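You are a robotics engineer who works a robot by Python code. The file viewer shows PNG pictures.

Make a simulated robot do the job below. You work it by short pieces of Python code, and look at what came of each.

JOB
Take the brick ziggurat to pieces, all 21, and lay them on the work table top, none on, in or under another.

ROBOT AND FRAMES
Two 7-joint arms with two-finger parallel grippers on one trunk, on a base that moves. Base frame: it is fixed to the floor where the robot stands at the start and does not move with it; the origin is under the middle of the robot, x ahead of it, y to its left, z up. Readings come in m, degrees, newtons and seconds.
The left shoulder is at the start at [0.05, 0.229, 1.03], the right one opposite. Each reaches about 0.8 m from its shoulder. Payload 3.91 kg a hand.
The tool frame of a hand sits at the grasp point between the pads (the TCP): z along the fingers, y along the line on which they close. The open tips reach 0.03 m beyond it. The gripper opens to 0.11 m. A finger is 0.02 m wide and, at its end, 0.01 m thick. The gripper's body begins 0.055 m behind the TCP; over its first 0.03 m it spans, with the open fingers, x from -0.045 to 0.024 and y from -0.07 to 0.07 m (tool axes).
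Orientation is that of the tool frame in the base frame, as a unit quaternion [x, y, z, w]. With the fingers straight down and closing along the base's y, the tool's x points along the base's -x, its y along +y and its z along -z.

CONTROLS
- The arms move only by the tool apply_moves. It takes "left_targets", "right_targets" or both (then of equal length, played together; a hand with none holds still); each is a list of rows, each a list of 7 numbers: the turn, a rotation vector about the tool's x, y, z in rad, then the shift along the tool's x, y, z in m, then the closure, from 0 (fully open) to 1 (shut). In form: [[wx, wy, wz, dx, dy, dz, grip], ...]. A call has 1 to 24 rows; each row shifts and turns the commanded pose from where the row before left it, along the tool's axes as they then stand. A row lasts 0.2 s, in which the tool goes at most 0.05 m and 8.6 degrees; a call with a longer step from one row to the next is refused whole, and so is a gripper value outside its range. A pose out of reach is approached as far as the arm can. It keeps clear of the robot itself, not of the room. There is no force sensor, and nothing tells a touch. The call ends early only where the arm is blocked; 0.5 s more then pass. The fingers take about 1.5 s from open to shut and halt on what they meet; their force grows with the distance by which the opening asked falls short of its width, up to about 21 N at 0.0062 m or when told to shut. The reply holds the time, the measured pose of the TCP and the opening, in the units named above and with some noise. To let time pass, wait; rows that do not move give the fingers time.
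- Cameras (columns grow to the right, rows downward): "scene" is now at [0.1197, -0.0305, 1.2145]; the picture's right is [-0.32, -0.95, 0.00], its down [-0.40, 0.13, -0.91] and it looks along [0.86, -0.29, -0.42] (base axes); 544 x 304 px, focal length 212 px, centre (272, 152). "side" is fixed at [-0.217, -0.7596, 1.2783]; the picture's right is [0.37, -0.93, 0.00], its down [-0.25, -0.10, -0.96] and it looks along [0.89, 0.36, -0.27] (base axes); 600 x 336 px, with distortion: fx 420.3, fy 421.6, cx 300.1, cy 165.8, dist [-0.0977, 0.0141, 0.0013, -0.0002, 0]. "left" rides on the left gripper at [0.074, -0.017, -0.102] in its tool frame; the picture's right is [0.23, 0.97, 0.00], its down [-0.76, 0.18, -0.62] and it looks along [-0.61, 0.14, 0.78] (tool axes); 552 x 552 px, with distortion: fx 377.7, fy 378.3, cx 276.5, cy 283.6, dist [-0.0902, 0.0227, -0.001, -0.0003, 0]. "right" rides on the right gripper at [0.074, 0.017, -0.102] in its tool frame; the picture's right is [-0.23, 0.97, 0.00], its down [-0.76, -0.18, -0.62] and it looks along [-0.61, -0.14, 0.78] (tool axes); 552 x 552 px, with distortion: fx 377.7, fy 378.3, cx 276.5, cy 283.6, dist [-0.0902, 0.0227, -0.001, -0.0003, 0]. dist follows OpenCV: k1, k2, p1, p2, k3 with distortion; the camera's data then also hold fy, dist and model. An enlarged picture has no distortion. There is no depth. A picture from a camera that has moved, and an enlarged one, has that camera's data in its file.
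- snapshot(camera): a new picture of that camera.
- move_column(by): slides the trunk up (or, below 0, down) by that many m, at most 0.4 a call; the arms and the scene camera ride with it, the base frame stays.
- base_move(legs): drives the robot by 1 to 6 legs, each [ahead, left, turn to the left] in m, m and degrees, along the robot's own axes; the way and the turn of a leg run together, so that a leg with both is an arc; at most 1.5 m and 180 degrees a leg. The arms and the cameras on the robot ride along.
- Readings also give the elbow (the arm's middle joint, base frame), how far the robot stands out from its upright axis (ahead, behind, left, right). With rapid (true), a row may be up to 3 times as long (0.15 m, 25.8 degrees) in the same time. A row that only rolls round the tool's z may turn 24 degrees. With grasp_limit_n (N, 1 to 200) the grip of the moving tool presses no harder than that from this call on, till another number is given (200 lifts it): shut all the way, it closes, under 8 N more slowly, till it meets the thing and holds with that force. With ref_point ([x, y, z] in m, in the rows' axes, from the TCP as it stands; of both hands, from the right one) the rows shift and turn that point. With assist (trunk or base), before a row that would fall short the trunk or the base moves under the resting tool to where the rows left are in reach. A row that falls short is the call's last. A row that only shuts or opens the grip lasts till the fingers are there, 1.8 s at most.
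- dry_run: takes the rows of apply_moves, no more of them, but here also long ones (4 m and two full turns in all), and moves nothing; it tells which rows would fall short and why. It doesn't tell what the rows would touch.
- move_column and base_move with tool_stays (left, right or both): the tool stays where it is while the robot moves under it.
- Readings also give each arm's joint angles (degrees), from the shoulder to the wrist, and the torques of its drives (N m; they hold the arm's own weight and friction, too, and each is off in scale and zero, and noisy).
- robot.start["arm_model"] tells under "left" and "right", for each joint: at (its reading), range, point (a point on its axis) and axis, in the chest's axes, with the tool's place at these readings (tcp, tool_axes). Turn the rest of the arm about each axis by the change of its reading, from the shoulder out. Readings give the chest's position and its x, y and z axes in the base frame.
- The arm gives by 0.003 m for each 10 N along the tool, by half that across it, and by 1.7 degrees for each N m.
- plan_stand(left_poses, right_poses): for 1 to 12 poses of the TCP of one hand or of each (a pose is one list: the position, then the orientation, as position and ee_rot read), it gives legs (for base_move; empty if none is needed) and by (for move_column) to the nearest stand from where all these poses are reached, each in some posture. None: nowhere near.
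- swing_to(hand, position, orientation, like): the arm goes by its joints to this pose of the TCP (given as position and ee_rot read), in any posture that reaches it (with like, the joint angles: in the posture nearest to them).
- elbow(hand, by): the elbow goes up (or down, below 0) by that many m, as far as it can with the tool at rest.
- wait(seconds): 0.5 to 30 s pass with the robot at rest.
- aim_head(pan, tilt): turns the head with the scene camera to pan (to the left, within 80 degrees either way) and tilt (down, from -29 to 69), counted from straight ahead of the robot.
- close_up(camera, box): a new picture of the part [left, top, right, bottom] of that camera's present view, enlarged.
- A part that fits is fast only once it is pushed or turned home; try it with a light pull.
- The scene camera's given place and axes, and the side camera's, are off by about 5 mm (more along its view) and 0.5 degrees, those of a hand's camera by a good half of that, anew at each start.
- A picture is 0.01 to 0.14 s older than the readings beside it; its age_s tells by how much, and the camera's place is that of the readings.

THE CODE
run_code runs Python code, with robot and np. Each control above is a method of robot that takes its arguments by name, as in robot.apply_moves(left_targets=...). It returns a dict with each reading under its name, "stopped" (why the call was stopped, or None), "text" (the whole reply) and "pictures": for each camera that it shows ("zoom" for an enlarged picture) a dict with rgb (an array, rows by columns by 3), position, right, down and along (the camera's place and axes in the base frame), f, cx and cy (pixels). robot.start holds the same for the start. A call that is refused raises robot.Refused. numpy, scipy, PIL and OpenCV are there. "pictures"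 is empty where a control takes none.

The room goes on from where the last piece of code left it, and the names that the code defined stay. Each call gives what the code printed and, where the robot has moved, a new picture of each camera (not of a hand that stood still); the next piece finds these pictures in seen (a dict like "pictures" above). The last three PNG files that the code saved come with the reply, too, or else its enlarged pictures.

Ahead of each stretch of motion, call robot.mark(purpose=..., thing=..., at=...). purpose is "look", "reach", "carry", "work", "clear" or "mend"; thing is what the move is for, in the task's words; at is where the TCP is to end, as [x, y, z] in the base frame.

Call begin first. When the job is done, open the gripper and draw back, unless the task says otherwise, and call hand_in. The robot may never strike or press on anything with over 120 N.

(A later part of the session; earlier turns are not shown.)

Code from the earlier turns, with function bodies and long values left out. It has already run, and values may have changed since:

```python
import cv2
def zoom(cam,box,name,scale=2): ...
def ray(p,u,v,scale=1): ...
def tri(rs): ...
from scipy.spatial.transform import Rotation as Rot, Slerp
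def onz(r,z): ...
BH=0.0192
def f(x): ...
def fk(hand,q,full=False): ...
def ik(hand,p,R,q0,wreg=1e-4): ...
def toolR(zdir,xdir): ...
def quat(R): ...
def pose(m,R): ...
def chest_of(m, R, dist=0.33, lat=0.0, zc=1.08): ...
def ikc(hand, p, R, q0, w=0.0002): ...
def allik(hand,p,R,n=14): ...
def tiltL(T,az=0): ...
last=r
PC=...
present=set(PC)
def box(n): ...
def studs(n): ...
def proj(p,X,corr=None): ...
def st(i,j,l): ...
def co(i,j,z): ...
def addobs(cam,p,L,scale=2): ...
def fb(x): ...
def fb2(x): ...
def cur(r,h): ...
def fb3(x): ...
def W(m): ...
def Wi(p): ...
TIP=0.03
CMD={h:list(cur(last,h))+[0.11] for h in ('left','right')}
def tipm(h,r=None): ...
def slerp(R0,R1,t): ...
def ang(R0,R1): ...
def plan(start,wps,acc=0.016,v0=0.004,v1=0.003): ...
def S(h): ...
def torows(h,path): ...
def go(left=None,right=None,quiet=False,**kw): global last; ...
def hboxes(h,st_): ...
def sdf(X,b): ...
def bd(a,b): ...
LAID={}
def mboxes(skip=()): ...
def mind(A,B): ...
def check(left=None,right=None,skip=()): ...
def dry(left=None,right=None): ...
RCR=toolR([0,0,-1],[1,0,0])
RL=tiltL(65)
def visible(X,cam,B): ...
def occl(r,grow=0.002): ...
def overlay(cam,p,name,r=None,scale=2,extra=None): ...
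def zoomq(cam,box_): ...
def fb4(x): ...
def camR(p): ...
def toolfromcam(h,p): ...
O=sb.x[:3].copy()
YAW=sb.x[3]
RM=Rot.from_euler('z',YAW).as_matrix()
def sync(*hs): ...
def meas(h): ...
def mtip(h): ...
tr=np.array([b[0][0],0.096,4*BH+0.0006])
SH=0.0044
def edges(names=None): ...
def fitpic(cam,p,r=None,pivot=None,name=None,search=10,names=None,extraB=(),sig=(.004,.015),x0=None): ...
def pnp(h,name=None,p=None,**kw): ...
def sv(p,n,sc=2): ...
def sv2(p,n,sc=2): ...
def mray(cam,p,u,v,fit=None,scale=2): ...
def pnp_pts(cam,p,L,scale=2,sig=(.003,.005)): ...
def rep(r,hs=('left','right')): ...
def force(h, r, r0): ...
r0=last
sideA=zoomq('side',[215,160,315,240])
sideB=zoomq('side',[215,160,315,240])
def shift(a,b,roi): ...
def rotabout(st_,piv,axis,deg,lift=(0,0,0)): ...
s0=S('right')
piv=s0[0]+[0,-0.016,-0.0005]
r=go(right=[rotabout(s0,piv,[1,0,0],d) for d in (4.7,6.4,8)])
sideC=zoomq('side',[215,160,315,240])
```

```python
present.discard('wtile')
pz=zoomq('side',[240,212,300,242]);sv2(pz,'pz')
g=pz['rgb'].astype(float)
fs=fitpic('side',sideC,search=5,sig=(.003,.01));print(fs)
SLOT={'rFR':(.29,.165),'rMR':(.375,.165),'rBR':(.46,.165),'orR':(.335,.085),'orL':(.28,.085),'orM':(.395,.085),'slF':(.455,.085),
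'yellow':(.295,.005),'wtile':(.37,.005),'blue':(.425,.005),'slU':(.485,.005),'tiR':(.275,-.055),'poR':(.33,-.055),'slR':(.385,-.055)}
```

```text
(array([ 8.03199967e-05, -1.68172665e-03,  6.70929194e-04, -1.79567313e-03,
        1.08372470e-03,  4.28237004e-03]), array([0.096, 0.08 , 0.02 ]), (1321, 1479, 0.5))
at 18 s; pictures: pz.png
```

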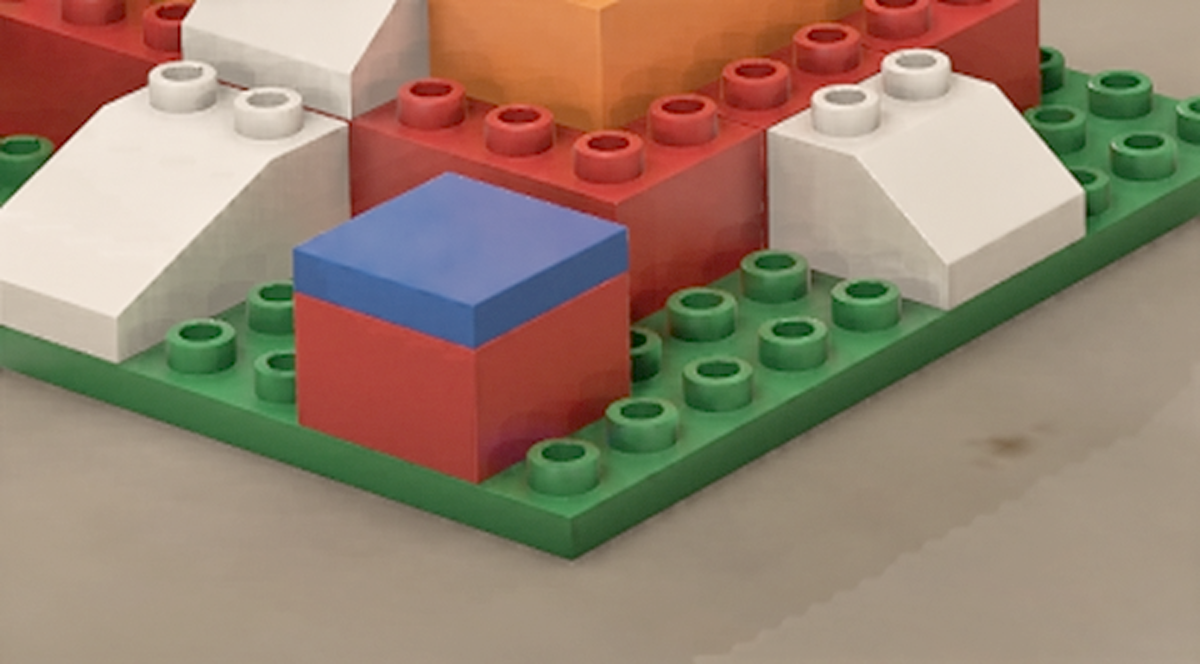

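```python
PT=0.0064;PC['plate']=(0,0,12,10,-PT,PT,'brick',None)
O0=O.copy();RM0=RM.copy()
def moveframe(d=(0,0,0),yaw=0,pv=(.096,.08,0)):
    global O,RM,YAW
    c=W(np.array(pv)+d);YAW+=np.radians(yaw);RM=Rot.from_euler('z',YAW).as_matrix();O=c-RM@np.array(pv)
moveframe((0,-0.0013,0),0.3)
def slot(n): return Wi(O0+RM0@np.r_[SLOT[n],0])
def lay(n,c,R=np.eye(3)):
    lo,hi=box(n);h=(hi-lo)/2;h[2]+=0 if PC[n][6]=='tile' else SH/2
    LAID[n]=(n,np.array([c[0],c[1],-PT+h[2]]),R,h)
gA=np.array([0.0735,0.096,0.0350])
a=S('left')
pl=plan(a,[dict(p=a[0]+[-0.012,0,-0.001],w=0.070,b=0.006,v=0.008),dict(p=gA,R=RL,w=0.076,v=0.008)])
pl+=[(gA,RL,0.068),(gA,RL,0.058),(gA,RL,0.0),(gA,RL,0.0)]
b=S('right');t=slot('wtile')+[0,0,-PT+0.0004+0.0008]
pr=plan(b,[dict(p=b[0]+[0.005,0,0.025],R=slerp(b[1],RCR,0.3),b=0.02),dict(p=t+[0,0,0.06],R=RCR,b=0.05),dict(p=t,v=0.025)],v1=0.002)
check(pl,pr,skip=());check(pl[:-4],None)
robot.mark(purpose="carry",thing="white top tile of the ziggurat",at=list(W(t+[0,0,.03])))
r=go(pl,pr)
pnp('left');sv2(zoomq('side',[260,190,440,290]),'cd')
```

```text
rows 12 12 {'hands': (0.0254, 'tip', 'tip', 0), 'left': (-0.0095, 'tip', 'yellow', 0), 'right': (0.0012, 'tip', 'table', 11)}
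rows 8 1 {'hands': (0.0151, 'tip', 'tip', 0), 'left': (-0.0095, 'tip', 'yellow', 0), 'right': (9,)}
t 21.2 rows 12
left cmd [73.5 96.  35. ] read-cmd [-0.6  0.2  0.2] rot [-0.27  0.17  0.  ] w 62.8 tq [14.78, 0.38, 6.71, 2.22, 0.59, -0.19, 0.07]
right cmd [369.6   4.9  -5.2] read-cmd [-0.4  2.8 -1.9] rot [ 0.11 -0.23 -0.26] w 31.1 tq [11.47, -1.24, 5.44, -0.82, -0.04, 0.04, -0.08]
left pnp [76.4 95.9 34.7] -cmd [ 2.9 -0.1 -0.3] rot [-0.3   0.1  -0.21] (851, 1043, 0.78)
at 21 s; pictures: scene, right, left, side, cd.png
```

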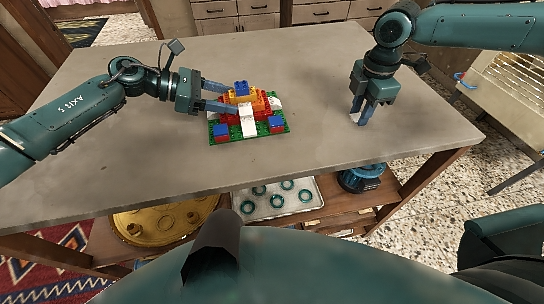

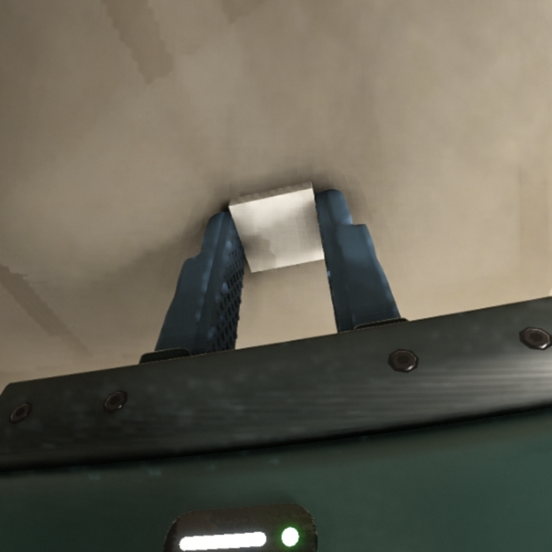

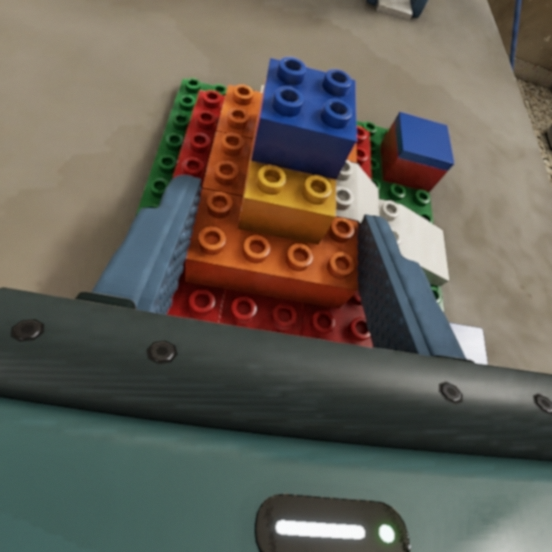

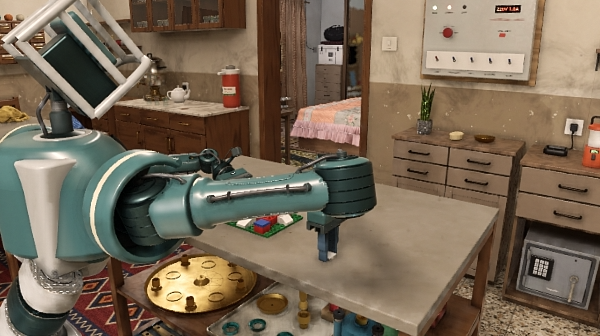

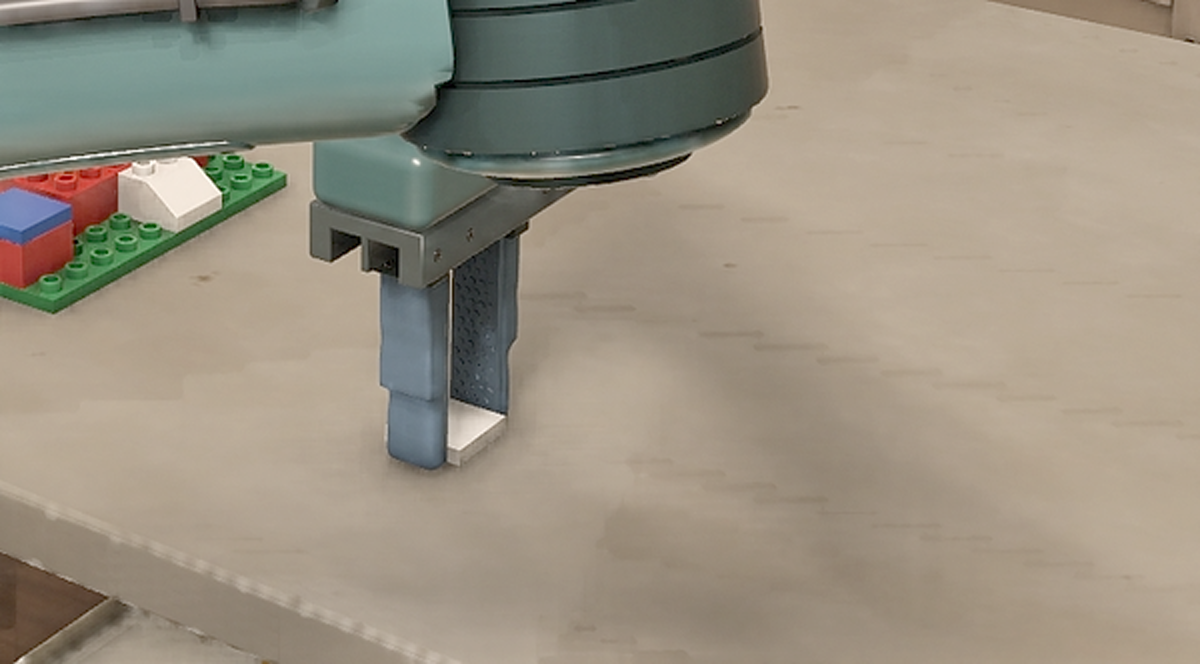

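```python
moveframe((-0.0027,0,0),0.1)
def S(h):
    w=CMD[h][2];return tipm(h)+(last[h+'_width'] if w<0.003 else w,)
def hold(path,w=0.0): return [(p,R,w) for p,R,_ in path]
def arc(a,g,Rg,w,zc,wo=None,vd=0.02):
    """from a place on the table up over height zc and down to g"""
    up=dict(p=[a[0][0],a[0][1],max(zc,a[0][2]+0.03)],R=a[1],w=a[2],b=0.05)
    if a[0][2]+0.075<zc: up['p'][2]=zc-0.02
    ov=dict(p=[g[0],g[1],max(zc,g[2]+0.03)],R=Rg,w=w,b=0.025)
    return plan(a,[up,ov,dict(p=g,v=vd)],v1=0.002)
def release(h,extra=0.012):
    a=S(h);w=a[2]+extra;return (a[0],a[1],w)
lay('wtile',slot('wtile'))
a=release('right');g=np.array([0.096,0.096,3*BH+0.006])
pr=[a]+arc(a,g,RCR,0.046,0.105)
check(None,pr[1:])
robot.mark(purpose="clear",thing="white top tile of the ziggurat",at=list(W(a[0]+[0,0,.03])))
go(right=[a],quiet=True)
robot.mark(purpose="reach",thing="blue brick of the ziggurat",at=list(W(g+[0,0,.03])))
r=go(right=pr[1:])
pnp('right');pnp('left');
```

```text
rows 1 12 {'hands': (0.02, 'tip', 'tip', 11), 'left': (9,), 'right': (0.007, 'tip', 'blue', 10)}
t 24.8 rows 12
left cmd [76.2 96.  35. ] read-cmd [-0.8  0.4  0.2] rot [-0.27  0.17  0.  ] w 62.8 tq [14.16, 0.45, 6.58, 2.55, 0.63, -0.34, 0.12]
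right cmd [96.  96.  63.6] read-cmd [ 0.1  0.8 -0.1] rot [ 0.02 -0.16 -0.19] w 45.8 tq [16.24, 1.94, 4.89, -2.01, -0.03, 0.03, -0.02]
right pnp [95.7 97.3 63.3] -cmd [-0.3  1.3 -0.3] rot [ 0.31 -0.17 -0.11] (1270, 1437, 0.58)
left pnp [76.2 96.  34.9] -cmd [-0.1 -0.1 -0.1] rot [-0.3   0.15 -0.25] (548, 738, 0.73)
at 25 s; pictures: scene, right, side
```

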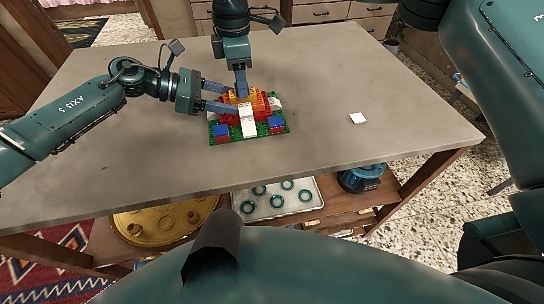

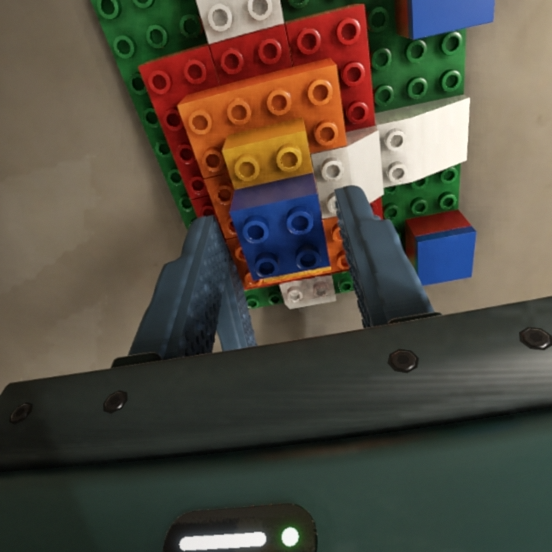

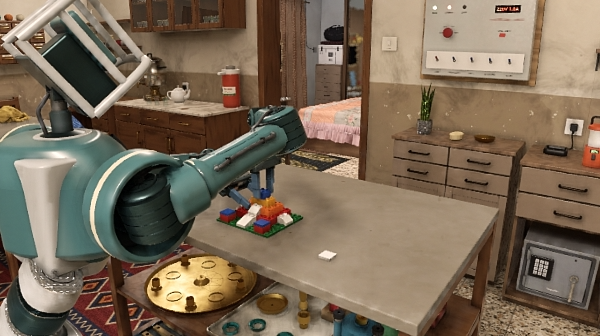

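```python
def adj(h,d): CMD[h][0]=CMD[h][0]+RM@np.array(d,float)
adj('right',[-0.0002,0.0012,-0.0002])
def peel(s0,piv,axis,angs,lifts):
    return [rotabout(s0,piv,axis,a,l) for a,l in zip(angs,lifts)]
def state():
    pnp('right');pnp('left')
s0=(g,RCR,0.0)
robot.mark(purpose="reach",thing="blue brick of the ziggurat",at=list(W(g+[0,0,.03])))
r0=go(right=[(g,RCR,0.038),s0],quiet=True)
present.discard('blue')
robot.mark(purpose="work",thing="blue brick of the ziggurat",at=list(W(g+[0,-0.012,.036])))
r=go(right=peel(s0,[0.096,0.080,3*BH],[1,0,0],[3,7,11,15],[(0,0,z) for z in (0,.001,.002,.003)]))
print(force('right',r,r0),force('left',r,r0));state()
sv2(zoomq('side',[215,160,315,240]),'cd');sv2(zoomq('left',[180,20,420,260]),'cl')
```

```text
t 26.7 rows 4
left cmd [76.2 96.  35. ] read-cmd [-0.4 -0.5  1. ] rot [-0.23  0.06  0.11] w 62.8 tq [12.65, 0.33, 6.08, 3.08, 0.47, -0.04, 0.09]
right cmd [96.  93.9 70.5] read-cmd [ 0.6  1.5 -3.8] rot [ 0.12 -0.39 -0.37] w 30.6 tq [16.72, 1.68, 6.22, -3.77, -0.69, 0.17, -0.11]
[-0.6  2.7  2.1] [-0.6 -0.6 -1.7]
right pnp [96.1 94.7 67.1] -cmd [ 0.1  0.8 -3.4] rot [ 0.27 -0.18 -0.29] (1081, 1303, 0.64)
left pnp [76.3 95.6 35. ] -cmd [ 0.  -0.4 -0. ] rot [ 0.04  0.2  -0.25] (553, 738, 0.63)
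at 27 s; pictures: scene, right, side, cd.png, cl.png
```

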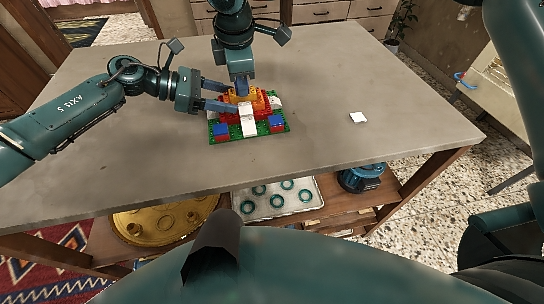

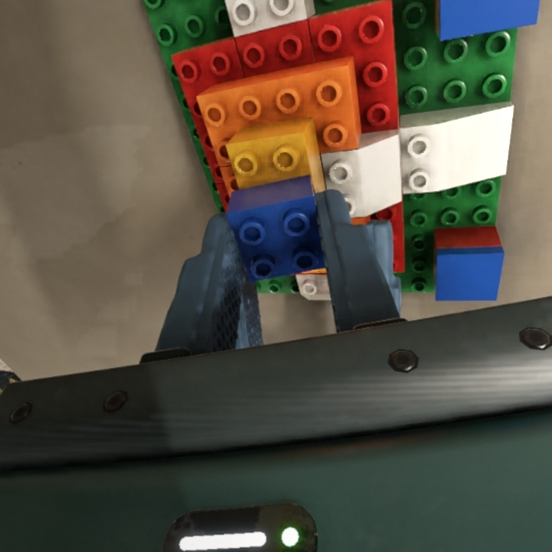

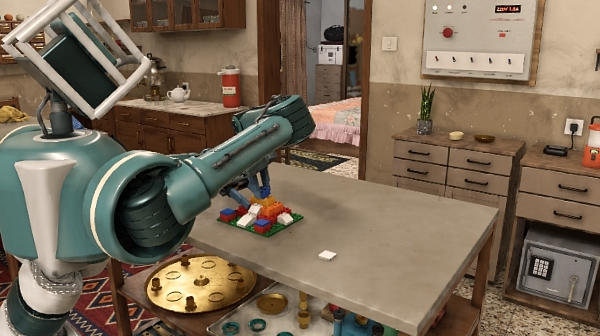

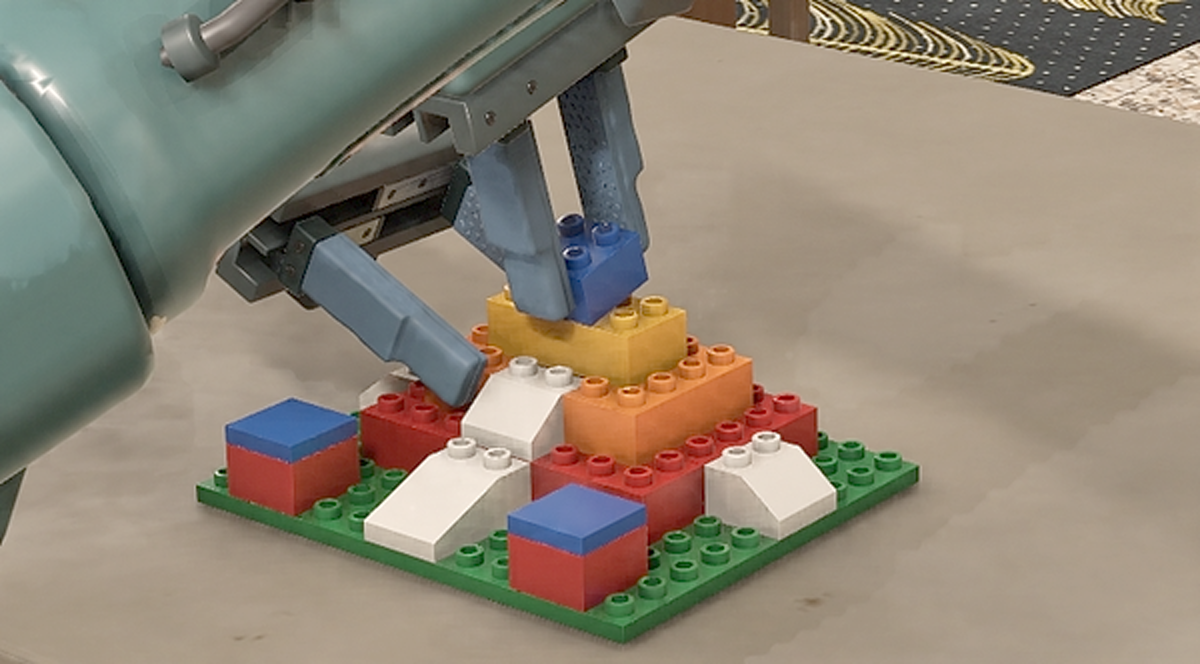

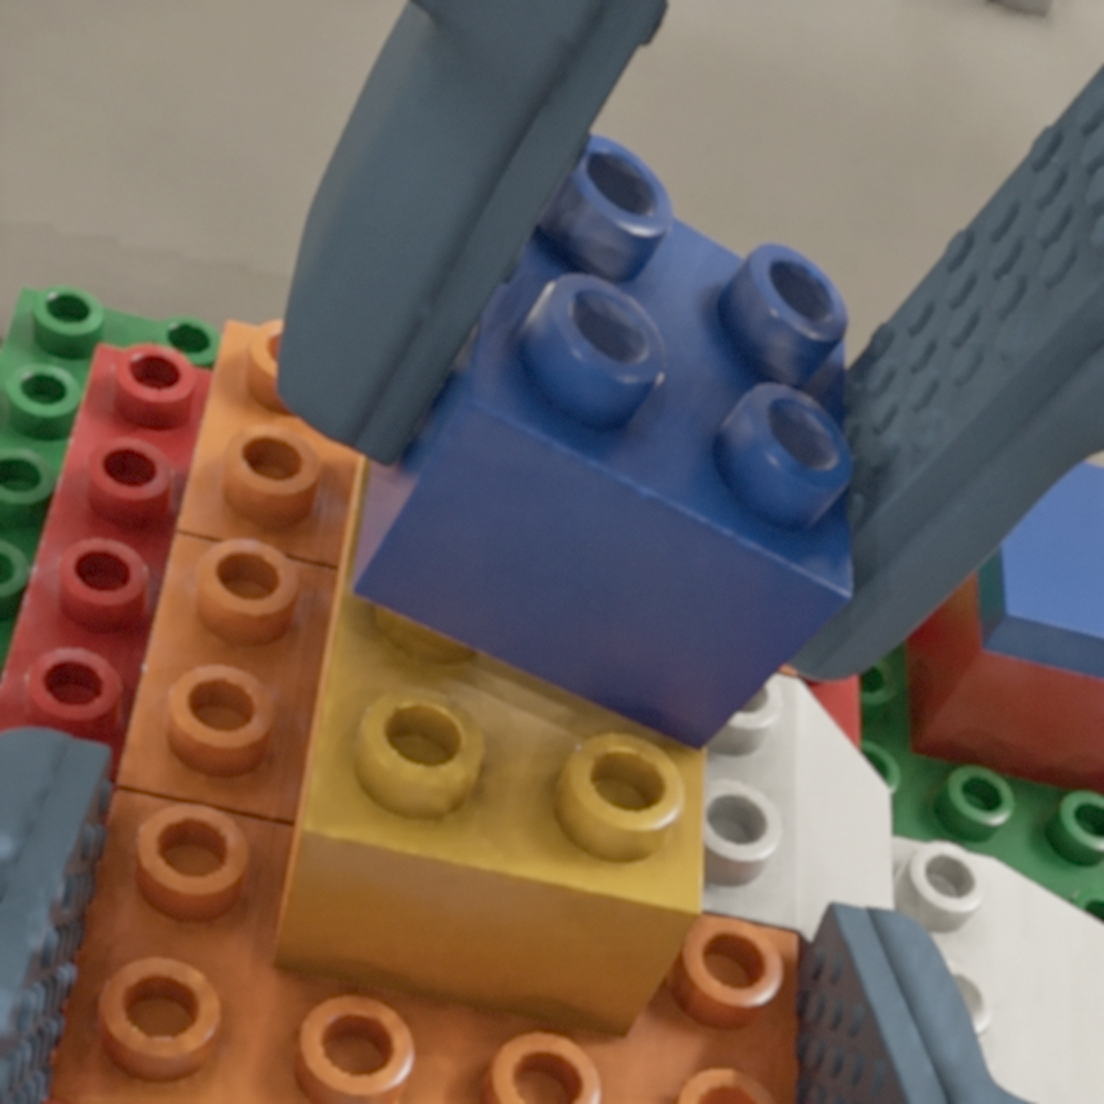

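```python
r=go(right=peel(s0,[0.096,0.080,3*BH],[1,0,0],[20,25],[(0,0,z) for z in (.004,.005)]))
print(force('right',r,r0),force('left',r,r0));state()
sv2(zoomq('side',[215,160,315,240]),'cd');sv2(zoomq('left',[180,20,420,260]),'cl')
```

```text
t 27.5 rows 2
left cmd [76.2 96.  35. ] read-cmd [-2.1  0.3 -0.7] rot [-0.37  0.04  0.02] w 62.8 tq [13.76, 1.07, 5.69, 2.75, 0.43, -0.38, 0.07]
right cmd [96.  92.  74.8] read-cmd [-0.9  0.1 -2.1] rot [ 0.11 -0.06 -0.3 ] w 30.6 tq [14.31, 1.45, 4.88, -2.59, -0.52, 0.03, -0.05]
[-0.5  1.9 -2.5] [-1.6  0.3 -1.2]
right pnp [95.9 93.1 74.2] -cmd [-0.1  1.1 -0.6] rot [ 0.58  0.   -0.24] (920, 1164, 0.6)
left pnp [76.2 95.6 35.1] -cmd [-0.1 -0.4  0.1] rot [ 0.05  0.15 -0.26] (599, 825, 0.61)
at 27 s; pictures: scene, right, side, cd.png, cl.png
```

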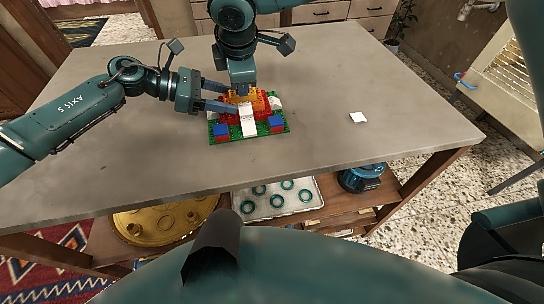

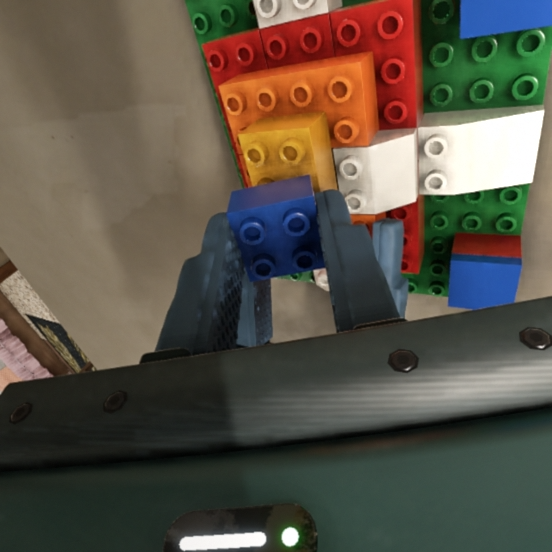

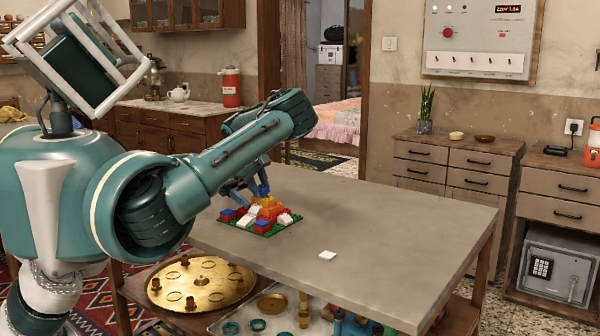

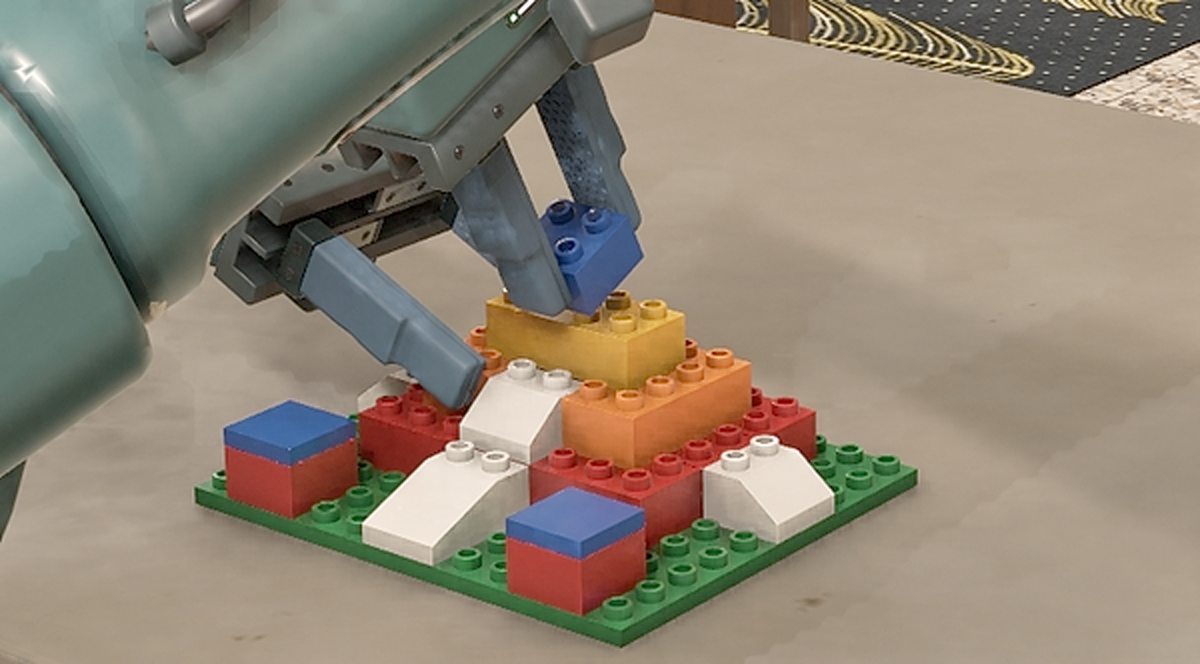

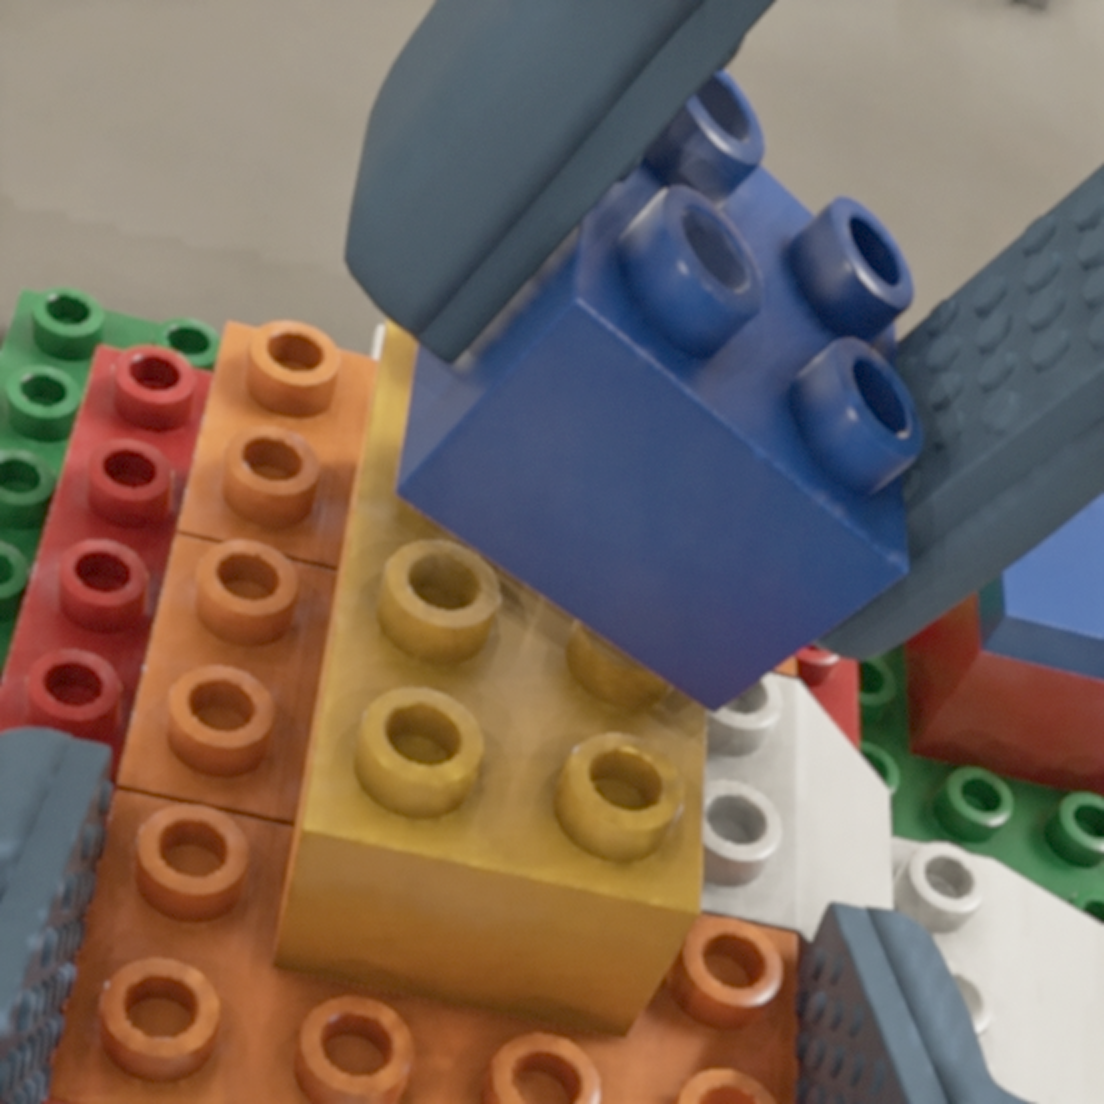

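```python
NAME={'wtile':'white top tile','blue':'blue brick','yellow':'yellow brick','orR':'right orange brick','orL':'left orange brick','orM':'middle orange brick','slU':'upper white slope','slF':'front white slope','slR':'right white slope','slL':'left white slope','poL':'left red post brick','poR':'right red post brick','tiL':'left blue tile','tiR':'right blue tile','rFR':'front right red brick','rMR':'middle right red brick','rBR':'back right red brick','rFL':'front left red brick','rML':'middle left red brick','rBL':'back left red brick'}
def mark(pur,n,tip,R=None):
    z=np.array([0,0,-1.]) if R is None else R[:,2]
    robot.mark(purpose=pur,thing=NAME[n]+' of the ziggurat',at=[round(float(x),4) for x in W(np.array(tip)-TIP*z)])
def kw(h,p): return {h:p}
def safe(h,path,skip=(),lim=0.002,hl=0.006,first=0,other=None):
    res=check(**{h:path[first:]},**(other or {}),skip=skip)
    assert res['hands'][0]>hl,res
    assert res[h][0]>lim,res
def carrypath(h,n,g,Rg,zc,Rp=None,up=(0,0,0.02)):
    """g,Rg: the grasp on the piece in its seat; Rp: tool orientation at the slot"""
    Rp=Rg if Rp is None else Rp;lo,hi=box(n);c=np.r_[(lo[:2]+hi[:2])/2,lo[2]];Q=Rp@Rg.T
    t=slot(n);t[2]=-PT+0.0008;t=t+Q@(np.array(g)-c);b=S(h)
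    p1=b[0]+np.array(up);zz=max(zc,t[2]+0.04)
    return hold(plan(b,[dict(p=p1,R=slerp(b[1],Rp,0.15),b=0.02),dict(p=[t[0],t[1],zz],R=Rp,b=0.04),dict(p=t,v=0.025)],v1=0.002)),Q
def heldclear(path,n,g,Rg,first=1):
    lo,hi=box(n);c=(lo+hi)/2;best=(9,);M=[b for b in mboxes() if b[0]!='table']
    for k,(p,R,w) in enumerate(path[first:]):
        Q=R@Rg.T;d=mind([(n,p+Q@(c-np.array(g)),Q,(hi-lo)/2)],M)+(k+first,)
        if d[0]<best[0]: best=d
    print('held',best);return best[0]
def place(h,n,g,Rg,zc,Rp=None,up=(0,0,0.02),other=None,extra=0.012):
    path,Q=carrypath(h,n,g,Rg,zc,Rp,up);w=last[h+'_width']
    safe(h,[(p,R,w) for p,R,_ in path],lim=0.0005,first=1,other=other);assert heldclear(path,n,g,Rg)>0.002
    mark('carry',n,path[-1][0],path[-1][1]);r=go(**{h:path},**(other or {}))
    assert r[h+'_width']>w-0.003,'piece lost'
    lay(n,slot(n),Q);a=release(h,extra);mark('clear',n,a[0],a[1]);go(**{h:[a]},quiet=True)
def reach(h,n,g,Rg,w,zc,other=None,lim=0.002):
    path=arc(S(h),np.array(g),Rg,w,zc);safe(h,path,other=other,lim=lim)
    mark('reach',n,g,Rg);r=go(**{h:path},**(other or {}));return pnp(h)
place('right','blue',g,RCR,0.06)
g=np.array([0.096,0.096,2*BH+0.0095])
reach('right','yellow',g,RCR,0.046,0.085);
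```

```text
rows 1 12 {'hands': (0.0476, 'tip', 'tip', 0), 'left': (9,), 'right': (0.0068, 'tip', 'table', 11)}
held (0.0217, 'blue', 'yellow_studs', 1)
t 30.7 rows 13
left cmd [76.2 96.  35. ] read-cmd [-2.1  0.6 -0.7] rot [-0.27  0.17  0.  ] w 62.8 tq [13.98, 1.08, 6.52, 2.13, 0.62, -0.29, 0.02]
right cmd [4.272e+02 4.000e+00 4.000e-01] read-cmd [ 0.5  0.6 -1.8] rot [ 0.18 -0.14 -0.1 ] w 30.6 tq [10.84, -3.16, 5.61, -0.72, -0.07, 0.03, -0.02]
rows 1 13 {'hands': (0.0067, 'tip', 'tip', 12), 'left': (9,), 'right': (0.0051, 'tip', 'slU_studs', 12)}
t 34.2 rows 13
left cmd [76.2 96.  35. ] read-cmd [-2.1  0.6 -0.7] rot [-0.27  0.17  0.  ] w 62.8 tq [14.04, 0.37, 6.94, 1.84, 0.71, -0.32, 0.01]
right cmd [96.  96.  47.9] read-cmd [ 1.8  0.3 -2. ] rot [ 0.22 -0.46 -0.03] w 45.7 tq [15.67, 2.13, 4.6, -2.17, -0.13, 0.09, -0.02]
right pnp [96.5 96.4 46.9] -cmd [ 0.5  0.4 -1. ] rot [ 0.44 -0.48 -0.02] (1118, 1221, 0.58)
at 34 s; pictures: scene, right, side
```

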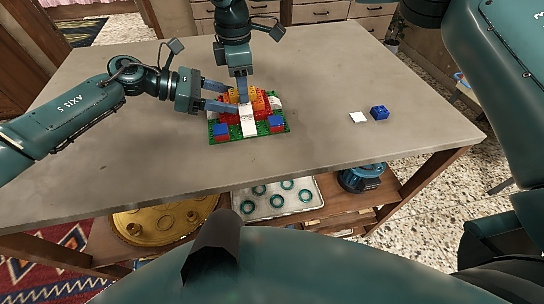

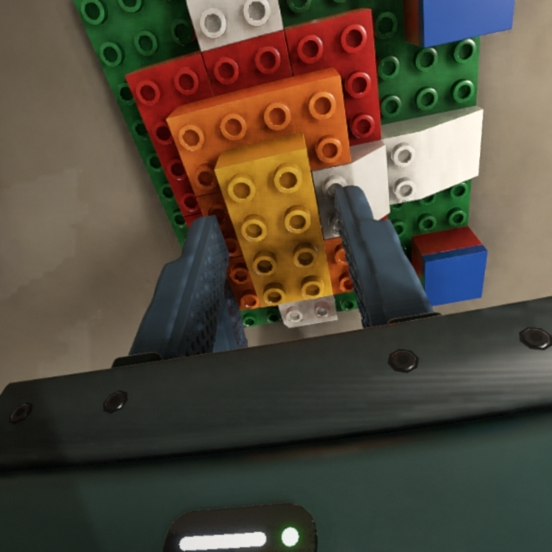

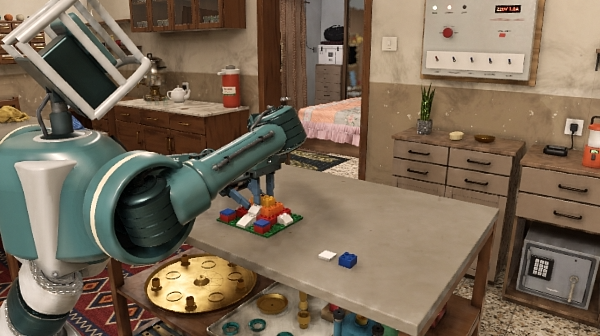

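```python
np.set_printoptions(suppress=True,linewidth=160)
def grip(h,n,g,Rg,wn):
    mark('reach',n,g,Rg);r=go(**{h:[(np.array(g),Rg,wn+0.005),(np.array(g),Rg,0.0)]},quiet=True);print('grip',round(r[h+'_width']*1000,1));return r
def dopeel(h,n,g,Rg,piv,axis,angs,lifts,lat=None,check_=True):
    path=peel((np.array(g),Rg,0.0),piv,axis,angs,[np.array([0,0,z])+(0 if lat is None else np.array(l)) for z,l in zip(lifts,lat if lat is not None else lifts)])
    present.discard(n);w=last[h+'_width']
    if check_: safe(h,[(p,R,w) for p,R,_ in path],lim=-0.001,hl=0.003)
    mark('work',n,path[-1][0],path[-1][1]);r0=last;r=go(**{h:path});print('F',force('right',r,r0),force('left',r,r0));return pnp(h)
adj('right',[0.0003,0.0003,-0.0008])
grip('right','yellow',g,RCR,0.032)
dopeel('right','yellow',g,RCR,[0.096,0.080,2*BH],[1,0,0],[3,8,13,18,23,27],[0,.001,.002,.003,.004,.005]);pnp('left')
sv2(zoomq('side',[215,160,315,240]),'cd');sv2(zoomq('left',[180,20,420,260]),'cl')
```

```text
grip 30.2
rows 1 6 {'hands': (0.0073, 'tip', 'tip', 5), 'left': (9,), 'right': (0.0046, 'tip', 'slU_studs', 0)}
t 36.7 rows 6
left cmd [76.2 96.  35. ] read-cmd [-2.1  0.6 -0.7] rot [-0.27  0.17  0.  ] w 62.8 tq [13.89, -0.16, 7.13, 2.91, 0.53, -0.42, 0.05]
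right cmd [96.  89.9 59.1] read-cmd [ 0.8 -0.5 -0.5] rot [ 0.3  -0.14 -0.22] w 30.2 tq [13.82, 1.21, 4.9, -3.01, -0.37, 0.0, -0.09]
F [-1.8  2.9 -3.5] [1.2 0.6 0.2]
right pnp [96.2 89.4 59.7] -cmd [ 0.2 -0.5  0.6] rot [ 0.73  0.18 -0.09] (748, 1034, 0.64)
left pnp [76.2 95.7 35. ] -cmd [-0.  -0.4  0. ] rot [ 0.01  0.23 -0.23] (484, 781, 0.64)
at 37 s; pictures: scene, right, side, cd.png, cl.png
```

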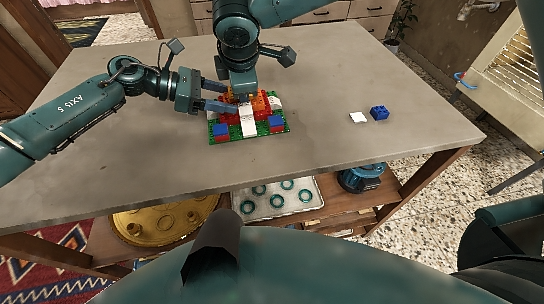

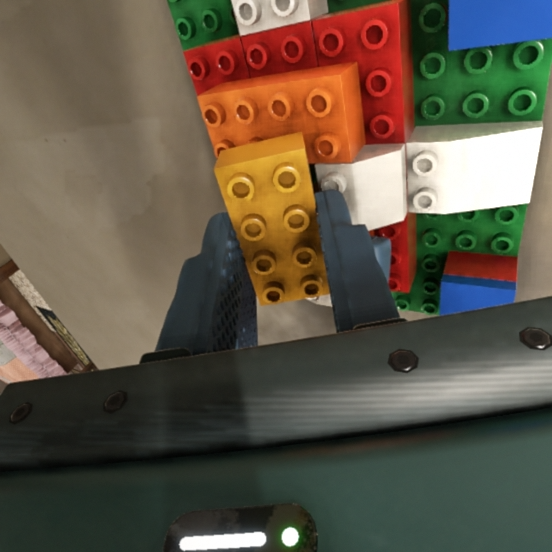

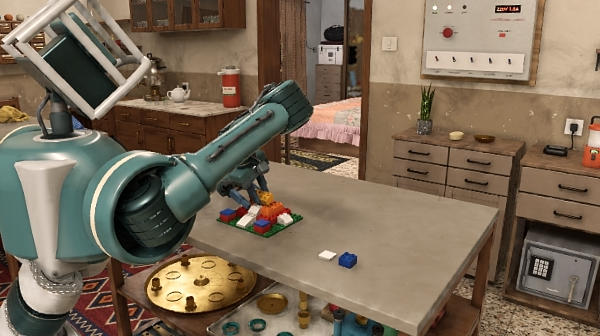

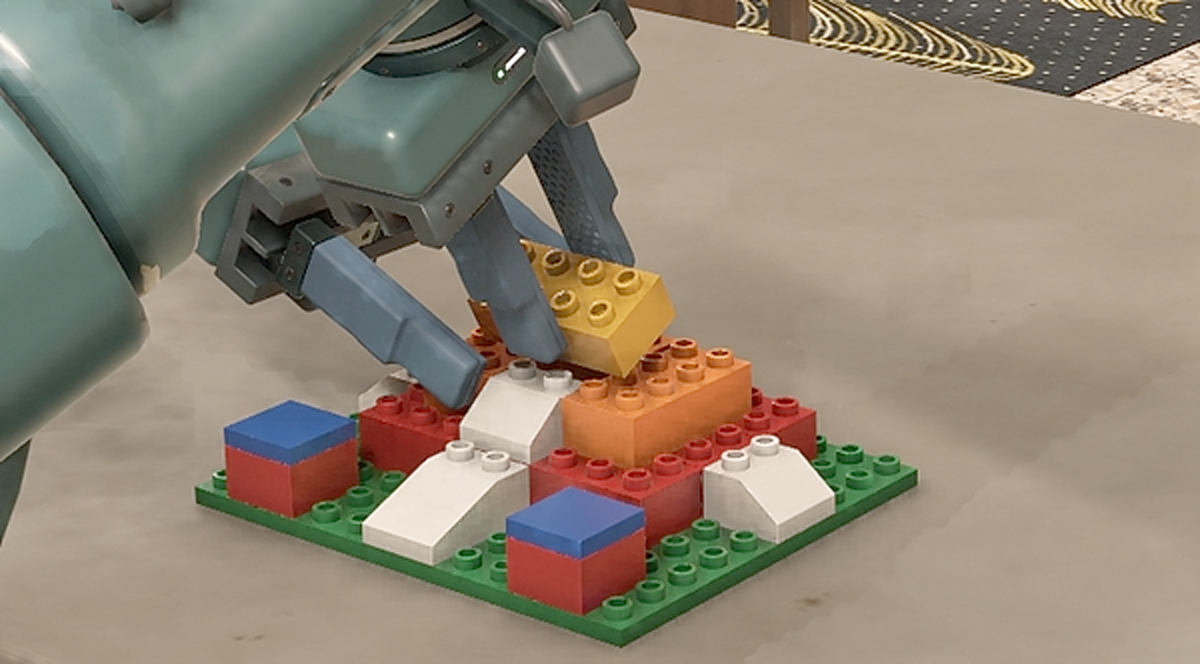

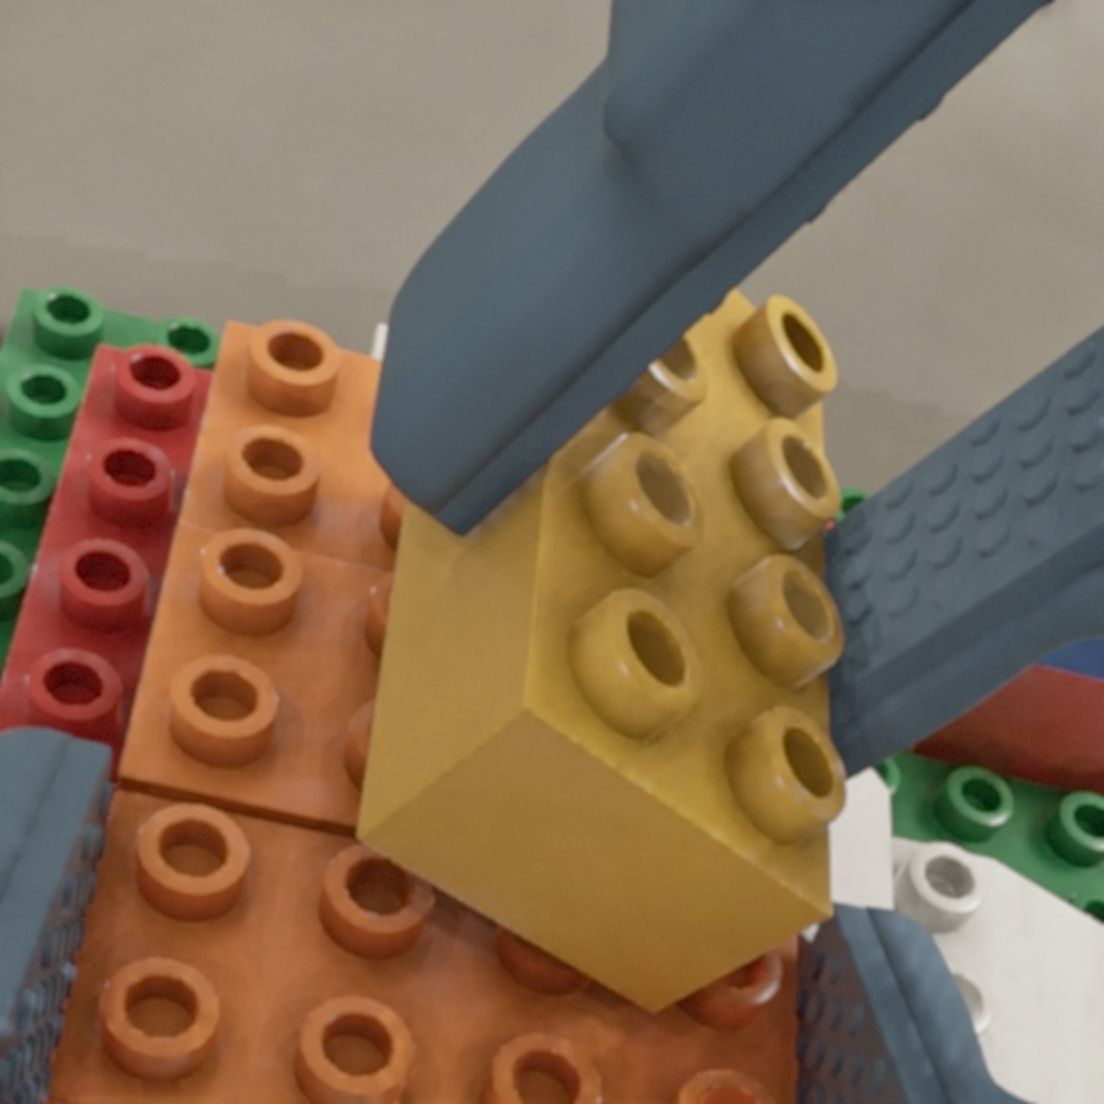

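```python
place('right','yellow',g,RCR,0.065)
g=np.array([0.128,0.096,BH+0.0095])
reach('right','orR',g,RCR,0.078,0.07);
```

```text
rows 1 9 {'hands': (0.0337, 'tip', 'tip', 0), 'left': (9,), 'right': (0.0103, 'tip', 'table', 8)}
held (0.0205, 'yellow', 'slU_studs', 1)
t 39.1 rows 10
left cmd [76.2 96.  35. ] read-cmd [-2.1  0.6 -0.7] rot [-0.27  0.17  0.  ] w 62.8 tq [14.57, 1.18, 7.1, 2.36, 0.55, -0.25, 0.08]
right cmd [297.2   4.9   3.9] read-cmd [-0.5 -0.8 -0.5] rot [ 0.18 -0.14 -0.36] w 30.2 tq [12.39, -1.25, 5.42, -1.22, -0.11, -0.01, -0.01]
rows 1 10 {'hands': (0.0375, 'tip', 'tip', 8), 'left': (9,), 'right': (0.0051, 'tip', 'yellow', 0)}
t 42.1 rows 10
left cmd [76.2 96.  35. ] read-cmd [-2.1  0.7 -0.7] rot [-0.27  0.17  0.  ] w 62.8 tq [13.51, 0.15, 6.43, 1.9, 0.69, -0.19, -0.07]
right cmd [128.   96.   28.7] read-cmd [1.5 0.3 0.3] rot [ 0.18 -0.14  0.06] w 77.7 tq [15.04, 1.55, 4.75, -2.12, -0.11, 0.1, -0.02]
right pnp [128.3  96.3  30.1] -cmd [0.3 0.3 1.4] rot [ 0.38 -0.27  0.24] (1000, 1060, 0.6)
at 42 s; pictures: scene, right, side
```

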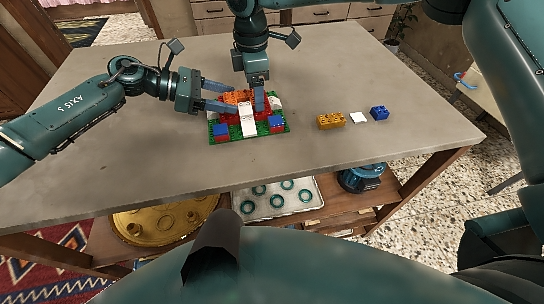

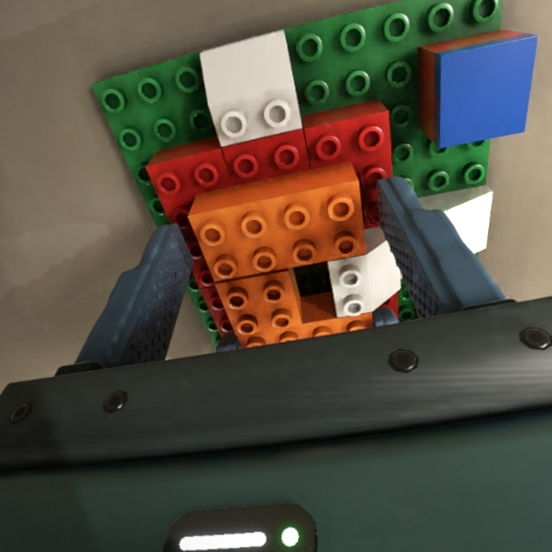

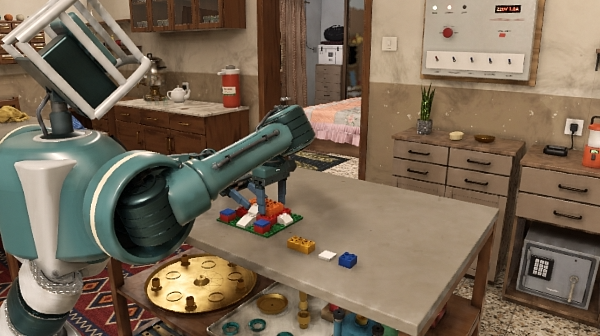

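```python
sv2(zoomq('right',[200,210,400,370]),'cr');sv2(zoomq('left',[170,90,400,320]),'cl')
```

```text
at 42 s; pictures: cr.png, cl.png
```

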